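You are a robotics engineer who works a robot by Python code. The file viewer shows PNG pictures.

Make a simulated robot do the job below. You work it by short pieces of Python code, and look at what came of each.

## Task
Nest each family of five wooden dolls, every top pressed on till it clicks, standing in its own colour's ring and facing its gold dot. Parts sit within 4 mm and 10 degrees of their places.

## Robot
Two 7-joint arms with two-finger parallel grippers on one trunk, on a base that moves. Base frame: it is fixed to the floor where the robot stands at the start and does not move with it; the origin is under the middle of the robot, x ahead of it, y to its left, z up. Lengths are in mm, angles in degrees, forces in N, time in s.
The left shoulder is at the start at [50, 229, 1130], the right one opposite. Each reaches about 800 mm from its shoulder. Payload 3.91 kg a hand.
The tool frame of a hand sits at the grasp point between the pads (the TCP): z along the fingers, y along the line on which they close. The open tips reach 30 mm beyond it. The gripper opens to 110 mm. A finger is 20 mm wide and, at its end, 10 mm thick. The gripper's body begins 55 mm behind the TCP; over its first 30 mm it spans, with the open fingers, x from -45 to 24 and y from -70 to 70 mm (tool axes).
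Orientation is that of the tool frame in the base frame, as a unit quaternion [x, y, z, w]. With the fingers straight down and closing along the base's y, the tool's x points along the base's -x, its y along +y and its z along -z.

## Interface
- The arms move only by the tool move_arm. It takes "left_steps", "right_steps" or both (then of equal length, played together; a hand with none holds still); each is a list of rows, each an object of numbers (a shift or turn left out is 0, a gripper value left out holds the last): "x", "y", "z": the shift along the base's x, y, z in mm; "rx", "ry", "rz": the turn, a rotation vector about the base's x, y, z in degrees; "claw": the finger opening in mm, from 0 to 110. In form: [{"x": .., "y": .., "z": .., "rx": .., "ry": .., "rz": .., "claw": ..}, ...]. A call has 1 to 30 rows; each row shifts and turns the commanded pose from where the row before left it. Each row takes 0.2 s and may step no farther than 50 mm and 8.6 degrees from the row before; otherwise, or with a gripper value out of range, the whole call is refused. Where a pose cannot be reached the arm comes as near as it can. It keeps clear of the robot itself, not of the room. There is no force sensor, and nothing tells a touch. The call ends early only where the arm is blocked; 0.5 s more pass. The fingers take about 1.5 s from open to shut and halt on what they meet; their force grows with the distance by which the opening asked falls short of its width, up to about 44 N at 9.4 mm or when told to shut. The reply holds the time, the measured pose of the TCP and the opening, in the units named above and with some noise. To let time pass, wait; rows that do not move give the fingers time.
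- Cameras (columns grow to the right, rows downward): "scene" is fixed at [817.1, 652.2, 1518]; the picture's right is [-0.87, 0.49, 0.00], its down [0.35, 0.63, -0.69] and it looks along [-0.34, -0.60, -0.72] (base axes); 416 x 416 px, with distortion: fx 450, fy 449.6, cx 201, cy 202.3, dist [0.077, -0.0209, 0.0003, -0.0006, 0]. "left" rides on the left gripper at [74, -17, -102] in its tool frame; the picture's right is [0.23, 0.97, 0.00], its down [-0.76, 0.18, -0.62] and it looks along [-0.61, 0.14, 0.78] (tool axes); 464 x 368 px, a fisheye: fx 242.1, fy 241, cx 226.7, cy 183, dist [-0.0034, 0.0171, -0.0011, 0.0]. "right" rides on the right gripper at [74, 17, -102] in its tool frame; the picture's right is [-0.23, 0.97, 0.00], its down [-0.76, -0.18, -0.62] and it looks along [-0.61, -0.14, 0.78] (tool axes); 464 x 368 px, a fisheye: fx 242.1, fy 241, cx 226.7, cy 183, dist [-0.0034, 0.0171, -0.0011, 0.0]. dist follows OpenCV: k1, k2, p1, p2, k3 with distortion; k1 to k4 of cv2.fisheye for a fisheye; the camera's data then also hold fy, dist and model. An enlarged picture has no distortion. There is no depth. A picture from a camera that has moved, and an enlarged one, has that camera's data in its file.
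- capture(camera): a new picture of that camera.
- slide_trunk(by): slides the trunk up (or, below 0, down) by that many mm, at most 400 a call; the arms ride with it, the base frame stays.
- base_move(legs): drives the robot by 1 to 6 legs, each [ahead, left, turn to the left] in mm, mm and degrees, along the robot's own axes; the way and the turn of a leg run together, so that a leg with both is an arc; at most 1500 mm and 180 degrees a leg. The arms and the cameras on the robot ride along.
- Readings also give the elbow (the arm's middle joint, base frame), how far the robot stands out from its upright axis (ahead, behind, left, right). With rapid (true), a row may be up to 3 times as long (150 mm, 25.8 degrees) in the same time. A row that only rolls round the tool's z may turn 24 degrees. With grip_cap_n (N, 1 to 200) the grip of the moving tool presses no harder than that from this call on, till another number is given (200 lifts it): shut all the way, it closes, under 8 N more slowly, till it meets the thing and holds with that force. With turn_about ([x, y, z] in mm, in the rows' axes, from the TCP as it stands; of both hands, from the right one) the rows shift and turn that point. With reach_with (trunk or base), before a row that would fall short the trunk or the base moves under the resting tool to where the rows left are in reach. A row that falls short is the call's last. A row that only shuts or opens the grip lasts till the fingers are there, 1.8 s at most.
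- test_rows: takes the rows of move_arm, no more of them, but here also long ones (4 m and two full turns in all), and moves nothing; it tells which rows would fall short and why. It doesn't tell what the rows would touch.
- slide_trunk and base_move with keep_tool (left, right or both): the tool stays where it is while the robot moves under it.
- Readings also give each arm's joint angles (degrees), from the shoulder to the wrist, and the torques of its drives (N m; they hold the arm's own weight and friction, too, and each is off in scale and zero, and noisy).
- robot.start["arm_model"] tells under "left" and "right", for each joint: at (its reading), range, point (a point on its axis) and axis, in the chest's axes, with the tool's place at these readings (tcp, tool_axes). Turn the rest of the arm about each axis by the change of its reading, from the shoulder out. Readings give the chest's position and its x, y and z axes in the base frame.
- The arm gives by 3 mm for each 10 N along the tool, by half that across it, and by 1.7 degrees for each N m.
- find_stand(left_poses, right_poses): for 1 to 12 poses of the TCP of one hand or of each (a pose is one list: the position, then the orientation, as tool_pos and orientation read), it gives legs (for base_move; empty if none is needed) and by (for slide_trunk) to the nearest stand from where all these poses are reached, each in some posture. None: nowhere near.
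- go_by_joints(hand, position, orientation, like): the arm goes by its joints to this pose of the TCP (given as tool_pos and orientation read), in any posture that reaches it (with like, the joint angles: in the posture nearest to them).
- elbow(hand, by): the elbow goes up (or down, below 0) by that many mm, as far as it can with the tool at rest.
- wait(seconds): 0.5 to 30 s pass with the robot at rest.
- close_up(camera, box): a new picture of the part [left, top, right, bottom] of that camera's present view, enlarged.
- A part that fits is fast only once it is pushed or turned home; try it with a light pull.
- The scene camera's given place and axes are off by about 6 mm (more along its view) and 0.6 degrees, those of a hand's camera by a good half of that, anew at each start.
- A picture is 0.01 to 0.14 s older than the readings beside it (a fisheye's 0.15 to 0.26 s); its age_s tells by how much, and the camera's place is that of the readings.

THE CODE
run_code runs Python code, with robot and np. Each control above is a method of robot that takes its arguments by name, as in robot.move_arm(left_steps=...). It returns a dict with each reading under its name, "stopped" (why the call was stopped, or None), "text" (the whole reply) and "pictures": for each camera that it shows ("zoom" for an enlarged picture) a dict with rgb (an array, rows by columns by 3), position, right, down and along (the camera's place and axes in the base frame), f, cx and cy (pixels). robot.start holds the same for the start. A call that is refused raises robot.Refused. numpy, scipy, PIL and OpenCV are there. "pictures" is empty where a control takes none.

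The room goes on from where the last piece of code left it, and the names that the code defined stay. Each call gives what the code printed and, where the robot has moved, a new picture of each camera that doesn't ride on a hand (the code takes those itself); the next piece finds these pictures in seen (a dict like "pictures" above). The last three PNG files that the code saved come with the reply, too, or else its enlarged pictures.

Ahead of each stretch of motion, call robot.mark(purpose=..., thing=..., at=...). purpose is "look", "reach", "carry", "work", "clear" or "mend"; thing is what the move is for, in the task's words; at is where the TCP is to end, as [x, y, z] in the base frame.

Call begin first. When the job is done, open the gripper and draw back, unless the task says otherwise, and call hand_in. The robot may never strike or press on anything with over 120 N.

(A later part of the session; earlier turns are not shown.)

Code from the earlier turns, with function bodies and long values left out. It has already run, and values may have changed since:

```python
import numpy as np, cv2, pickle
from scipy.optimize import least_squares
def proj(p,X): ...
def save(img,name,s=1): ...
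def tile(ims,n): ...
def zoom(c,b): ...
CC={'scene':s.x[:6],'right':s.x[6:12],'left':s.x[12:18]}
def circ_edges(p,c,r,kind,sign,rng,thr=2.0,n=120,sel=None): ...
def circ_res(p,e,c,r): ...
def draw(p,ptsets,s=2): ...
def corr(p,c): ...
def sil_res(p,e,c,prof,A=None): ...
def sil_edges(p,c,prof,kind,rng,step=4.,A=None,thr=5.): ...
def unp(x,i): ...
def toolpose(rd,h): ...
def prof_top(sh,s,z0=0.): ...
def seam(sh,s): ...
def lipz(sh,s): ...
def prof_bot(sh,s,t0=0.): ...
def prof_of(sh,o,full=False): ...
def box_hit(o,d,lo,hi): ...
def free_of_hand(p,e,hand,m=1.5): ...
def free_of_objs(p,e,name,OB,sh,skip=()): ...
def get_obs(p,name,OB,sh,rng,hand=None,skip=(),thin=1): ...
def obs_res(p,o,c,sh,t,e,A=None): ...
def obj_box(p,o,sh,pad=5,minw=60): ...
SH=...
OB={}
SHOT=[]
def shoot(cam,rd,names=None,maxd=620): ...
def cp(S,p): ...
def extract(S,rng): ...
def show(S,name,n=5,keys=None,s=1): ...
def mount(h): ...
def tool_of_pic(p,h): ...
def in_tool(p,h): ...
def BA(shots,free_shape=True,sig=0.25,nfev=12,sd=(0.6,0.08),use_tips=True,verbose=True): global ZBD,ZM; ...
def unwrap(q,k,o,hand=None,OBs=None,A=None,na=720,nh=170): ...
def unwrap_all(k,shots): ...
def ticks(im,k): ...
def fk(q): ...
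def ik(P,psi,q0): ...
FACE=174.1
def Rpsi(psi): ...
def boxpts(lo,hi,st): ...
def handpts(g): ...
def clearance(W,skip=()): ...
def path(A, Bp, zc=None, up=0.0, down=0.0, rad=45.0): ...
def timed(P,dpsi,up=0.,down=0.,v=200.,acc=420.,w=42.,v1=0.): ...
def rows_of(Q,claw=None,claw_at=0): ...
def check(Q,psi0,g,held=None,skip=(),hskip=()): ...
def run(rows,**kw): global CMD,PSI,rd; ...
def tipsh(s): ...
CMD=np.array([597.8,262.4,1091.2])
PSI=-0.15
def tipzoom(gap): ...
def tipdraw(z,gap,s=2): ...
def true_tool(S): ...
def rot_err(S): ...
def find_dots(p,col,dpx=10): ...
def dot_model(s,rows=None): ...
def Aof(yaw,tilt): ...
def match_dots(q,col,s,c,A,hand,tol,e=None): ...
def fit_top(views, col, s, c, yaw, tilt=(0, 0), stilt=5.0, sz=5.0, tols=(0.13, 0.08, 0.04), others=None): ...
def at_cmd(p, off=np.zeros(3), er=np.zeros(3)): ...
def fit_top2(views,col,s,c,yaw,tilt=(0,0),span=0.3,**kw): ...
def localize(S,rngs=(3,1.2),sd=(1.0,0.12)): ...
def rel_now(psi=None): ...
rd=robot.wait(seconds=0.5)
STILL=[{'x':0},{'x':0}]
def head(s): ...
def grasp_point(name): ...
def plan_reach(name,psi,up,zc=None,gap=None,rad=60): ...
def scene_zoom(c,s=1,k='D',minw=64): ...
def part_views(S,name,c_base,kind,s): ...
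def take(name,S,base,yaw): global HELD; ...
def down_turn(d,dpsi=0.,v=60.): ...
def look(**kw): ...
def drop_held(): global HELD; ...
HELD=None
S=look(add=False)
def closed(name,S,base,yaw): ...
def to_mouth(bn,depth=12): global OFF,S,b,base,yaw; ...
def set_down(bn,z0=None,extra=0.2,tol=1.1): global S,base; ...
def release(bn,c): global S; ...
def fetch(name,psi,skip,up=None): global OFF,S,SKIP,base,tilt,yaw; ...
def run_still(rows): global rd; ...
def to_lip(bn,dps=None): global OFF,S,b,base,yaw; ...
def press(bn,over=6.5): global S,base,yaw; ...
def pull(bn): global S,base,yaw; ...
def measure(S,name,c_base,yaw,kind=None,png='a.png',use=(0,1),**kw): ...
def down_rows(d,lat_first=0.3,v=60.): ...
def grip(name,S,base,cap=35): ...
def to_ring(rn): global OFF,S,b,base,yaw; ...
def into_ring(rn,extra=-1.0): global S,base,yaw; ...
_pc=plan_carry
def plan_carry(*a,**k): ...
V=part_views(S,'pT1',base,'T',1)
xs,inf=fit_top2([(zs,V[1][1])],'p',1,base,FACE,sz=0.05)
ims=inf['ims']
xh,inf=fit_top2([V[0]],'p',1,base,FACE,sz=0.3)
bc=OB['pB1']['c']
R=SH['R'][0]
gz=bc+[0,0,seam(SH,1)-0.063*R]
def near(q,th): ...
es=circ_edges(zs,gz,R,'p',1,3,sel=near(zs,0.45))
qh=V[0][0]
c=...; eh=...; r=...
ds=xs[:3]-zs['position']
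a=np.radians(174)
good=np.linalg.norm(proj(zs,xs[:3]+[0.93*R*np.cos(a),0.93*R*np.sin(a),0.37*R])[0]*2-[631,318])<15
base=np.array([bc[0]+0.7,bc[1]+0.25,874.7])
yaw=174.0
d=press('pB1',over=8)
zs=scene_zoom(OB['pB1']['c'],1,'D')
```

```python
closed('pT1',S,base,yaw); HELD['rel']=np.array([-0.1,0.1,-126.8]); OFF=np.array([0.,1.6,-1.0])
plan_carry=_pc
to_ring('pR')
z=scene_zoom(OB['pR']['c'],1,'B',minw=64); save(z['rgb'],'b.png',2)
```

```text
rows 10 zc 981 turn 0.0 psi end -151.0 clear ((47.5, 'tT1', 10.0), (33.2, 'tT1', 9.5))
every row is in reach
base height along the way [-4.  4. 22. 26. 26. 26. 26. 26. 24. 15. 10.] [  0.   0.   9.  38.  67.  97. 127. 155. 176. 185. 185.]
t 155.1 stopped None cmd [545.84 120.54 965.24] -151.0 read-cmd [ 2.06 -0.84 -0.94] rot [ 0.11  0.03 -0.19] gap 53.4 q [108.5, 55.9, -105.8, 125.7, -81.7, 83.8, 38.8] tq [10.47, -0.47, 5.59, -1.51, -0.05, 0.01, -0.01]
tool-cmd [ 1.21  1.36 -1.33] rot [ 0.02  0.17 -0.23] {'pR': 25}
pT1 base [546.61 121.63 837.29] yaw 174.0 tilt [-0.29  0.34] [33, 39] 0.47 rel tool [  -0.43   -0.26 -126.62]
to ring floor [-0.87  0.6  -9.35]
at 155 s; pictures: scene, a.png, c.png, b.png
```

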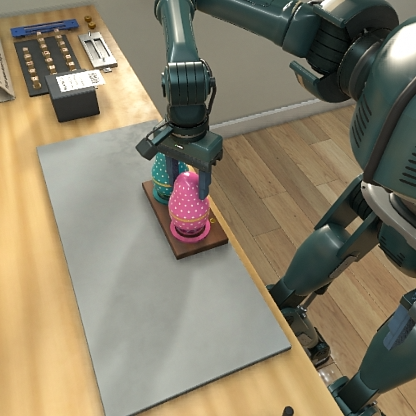

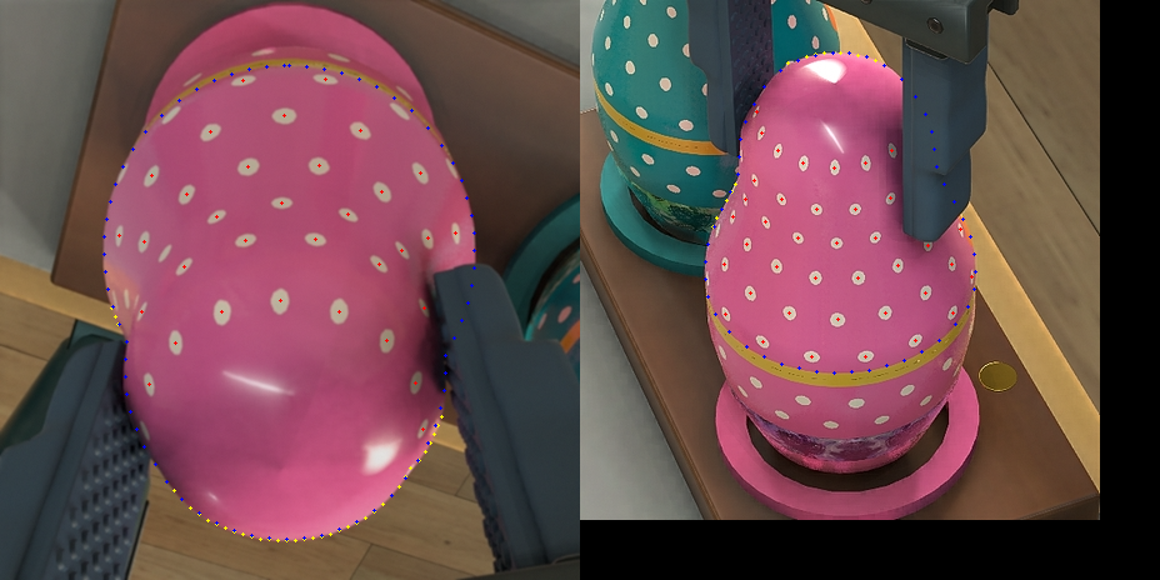

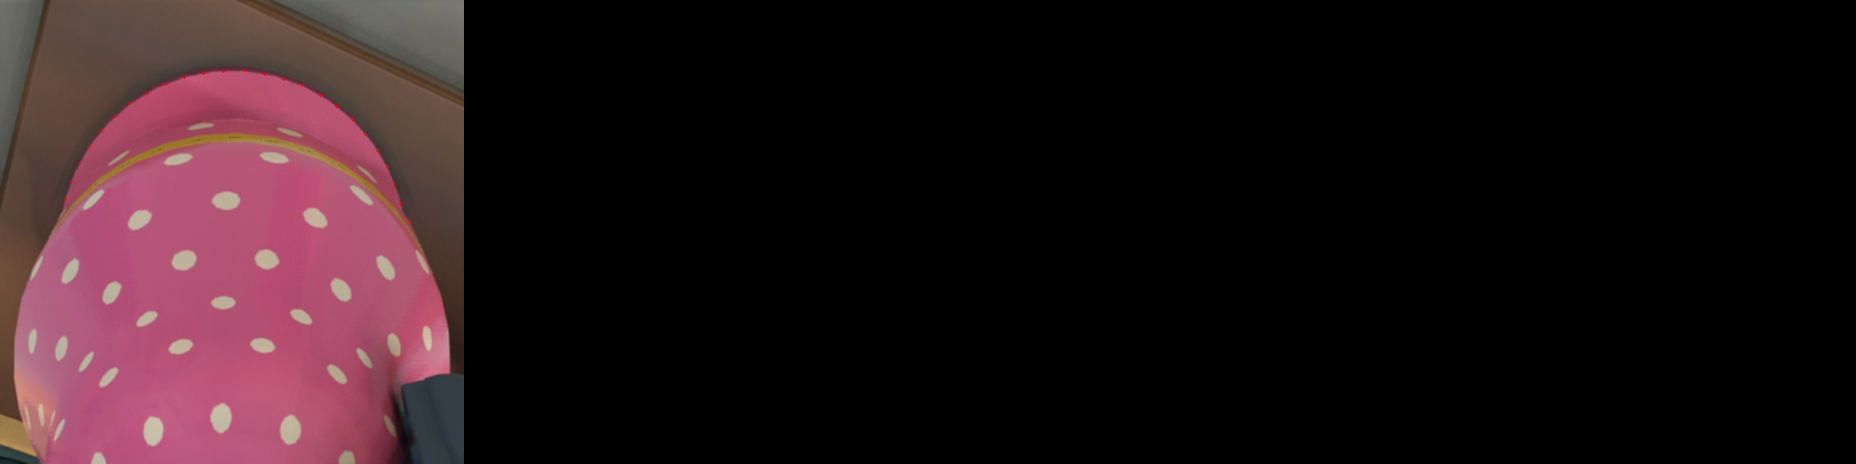

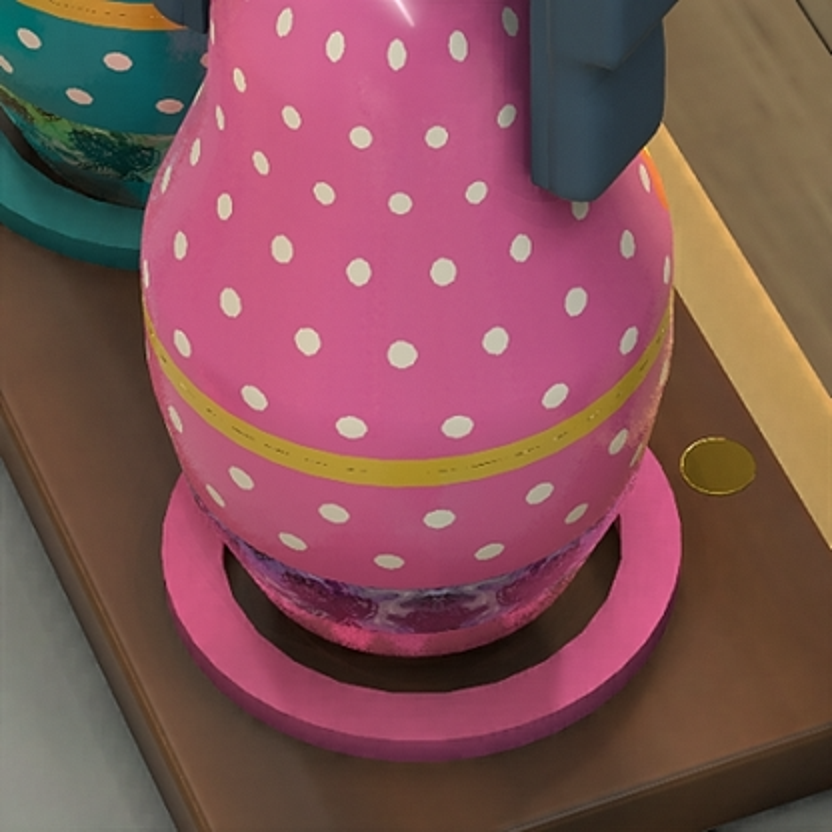

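```python
d=into_ring('pR',extra=-0.5)
if np.hypot(*d[:2])<1.5 and d[2]<2.0:
    release('pR',base.copy())
    Q=timed(path(CMD,[470,120,1075],up=45,rad=40),0,up=45)
    print(len(Q),check(Q+np.r_[OFF,0],PSI,69)[0],robot.test_rows(right_steps=rows_of(Q))['text'])
```

```text
t 156.2 stopped None cmd [544.97 121.14 955.4 ] -151.0 read-cmd [0.13 0.56 0.5 ] rot [ 0.11  0.03 -0.33] gap 53.4 q [107.4, 55.9, -106.3, 126.2, -83.2, 82.9, 39.5] tq [10.32, -1.08, 4.64, -1.38, 0.12, 0.01, 0.0]
tool-cmd [ 0.38  1.55 -0.09] rot [ 0.05 -0.01 -0.12] {'pR': 22}
pT1 base [545.39 122.6  828.71] yaw 174.0 tilt [-0.24  0.15] [32, 38] 0.6 rel tool [   0.04   -0.1  -126.59]
off ring [-0.35  0.36  1.27] sink short by [-0.83  0.2   1.24]
t 157.0 stopped None cmd [544.97 121.14 955.4 ] -151.0 read-cmd [ 0.63  1.36 -0.7 ] rot [0.   0.   0.03] gap 68.6 q [107.3, 55.9, -106.3, 126.3, -83.4, 82.7, 39.3] tq [10.61, -0.99, 5.49, -1.48, -0.03, 0.13, -0.04]
tool-cmd [ 0.51  1.63 -1.24] rot [ 0.08  0.04 -0.  ] {'pR': 43}
pT1 base [545.35 122.58 828.64] yaw 174.1 tilt [-0.05  0.04] [33, 39] 0.55 rel tool [  -0.14   -0.19 -125.52]
off centre [-0.39  0.34  1.19]
9 (6.3, 'pT1', 0.0) every row is in reach
at 157 s; pictures: scene, b.png, a.png
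```

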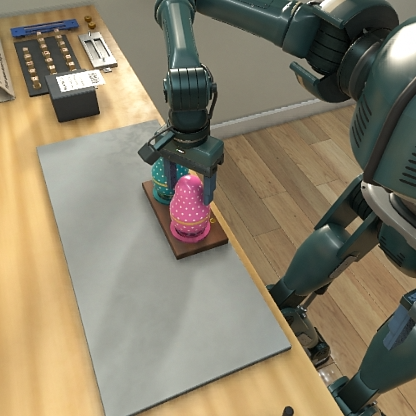

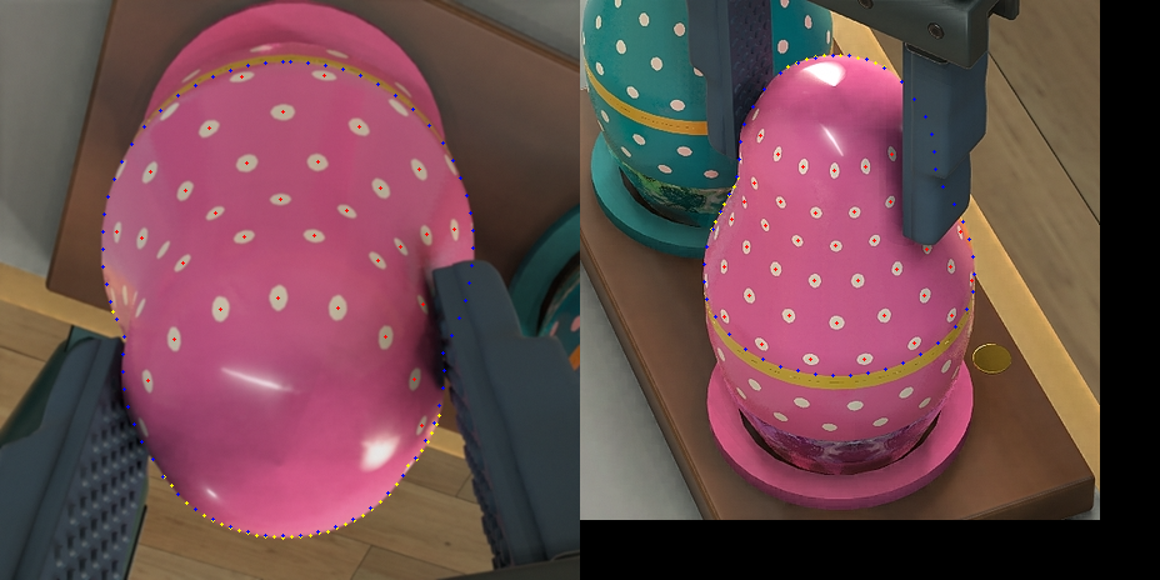

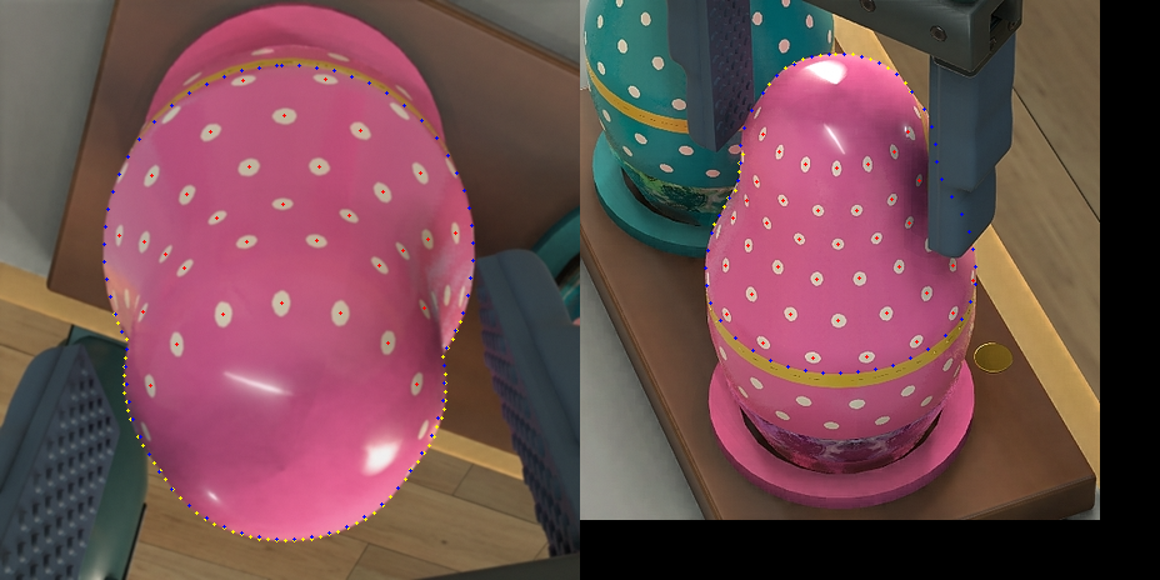

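```python
goal=CMD+[0,0,140]
Q=timed(np.linspace(CMD,goal,20),0); t=robot.test_rows(right_steps=rows_of(Q))['text']; print(t,len(Q))
if t.startswith('every'):
    robot.mark(purpose='clear',thing='largest pink doll',at=[float(v) for v in goal])
    run(rows_of(Q,claw=110,claw_at=3)+STILL,grip_cap_n=200)
    ims=[]
    for k,rn in(('tT1','tR'),('pT1','pR')):
        zs=cp(SHOT[0],scene_zoom(OB[rn]['c'],1,'D'))
        x,inf=fit_top2([(zs,None)],k[0],1,OB[rn]['c']+[0,0,1.15+seam(SH,1)],FACE,sz=0.05); print(k,'off ring',x[:2]-OB[rn]['c'][:2],'yaw',x[3],'tilt',x[4:],inf['n'],inf['med'])
    z=zoom('scene',[125,130,255,260]); save(z['rgb'],'a.png',2)
    p=robot.capture(camera='right')['pictures']['right']; save(p['rgb'],'b.png',2)
    pl=robot.capture(camera='left')['pictures']['left']; rdl=rd
    u=proj(corr(pl,CC['left']),[[540,67,890]])[0]; print(u)
    if 0<u[0]<464 and 0<u[1]<368:
        u=np.clip(u,[40,40],[424,328]); save(zoom('left',[u[0]-40,u[1]-40,u[0]+40,u[1]+40])['rgb'],'c.png',2)
```

```text
every row is in reach 8
t 158.9 stopped None cmd [ 544.97  121.14 1095.4 ] -151.0 read-cmd [ 0.83  1.46 -0.9 ] rot [ 0.17 -0.19 -0.08] gap 110.1 q [121.8, 53.5, -95.7, 118.0, -63.9, 98.5, 36.4] tq [10.44, -1.92, 5.12, -2.97, -0.04, 0.08, 0.0]
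tT1 off ring [-0.4  -0.32] yaw 174.20830248263925 tilt [ 0.02 -0.01] [40] 0.411673325647258
pT1 off ring [-0.23  0.41] yaw 174.27074417448202 tilt [ 0.   -0.03] [44] 0.4119622825444531
[-47.9   68.28]
at 159 s; pictures: scene, a.png, b.png
```

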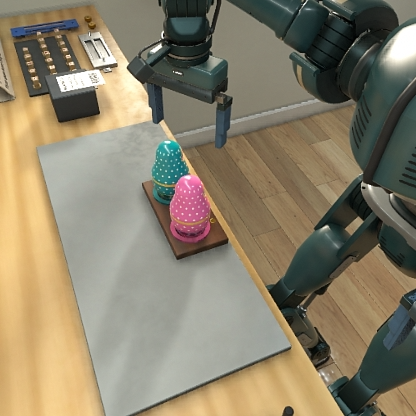

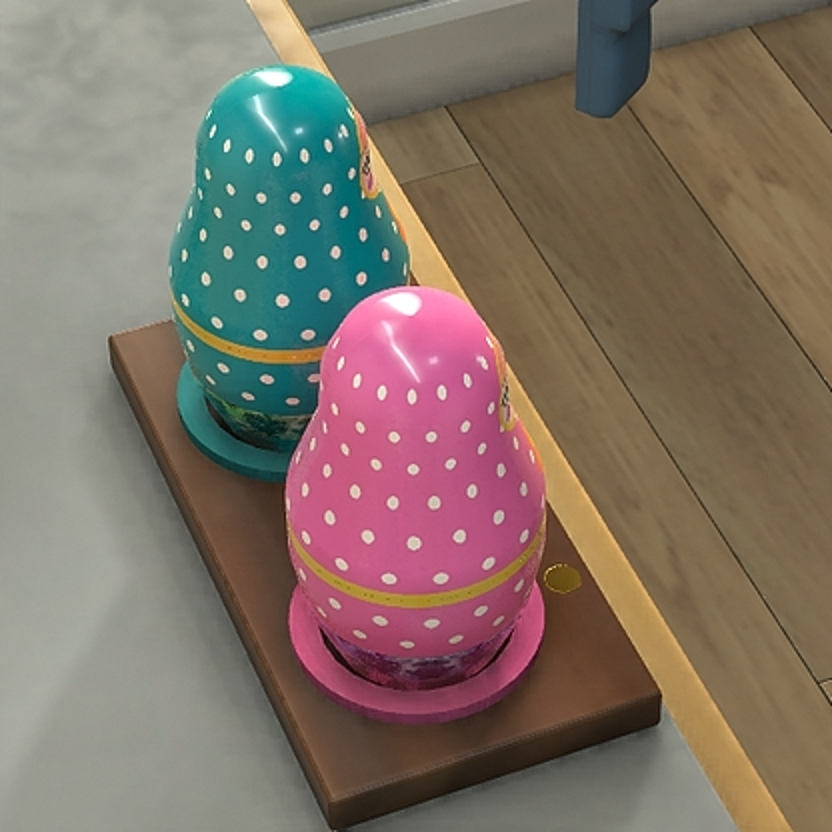

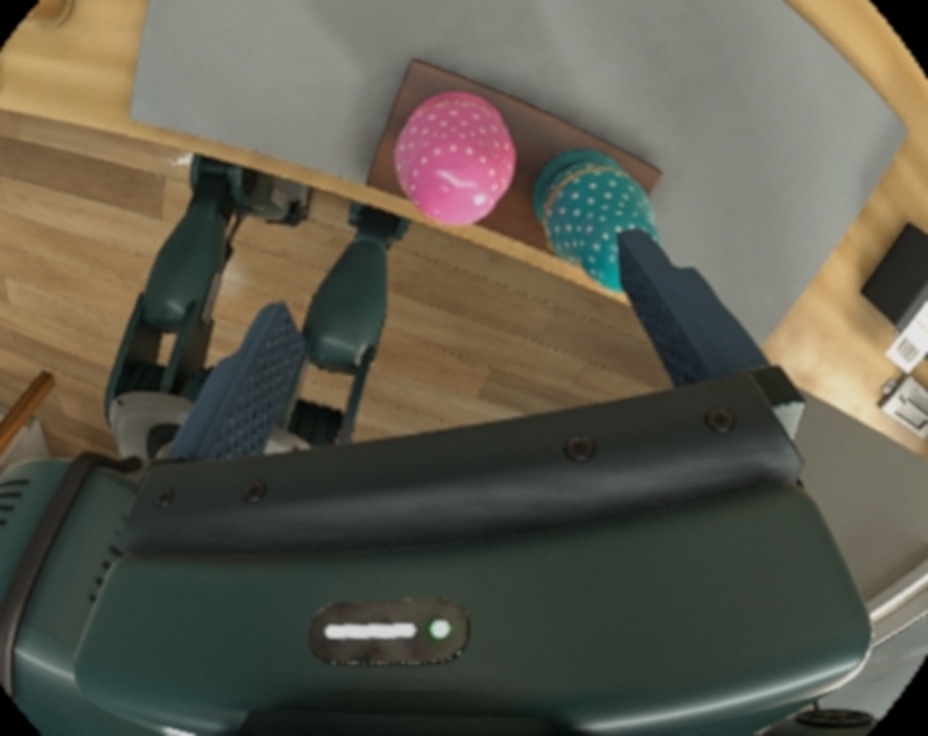

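Request:
hand_in()

```text
Handed in.
```

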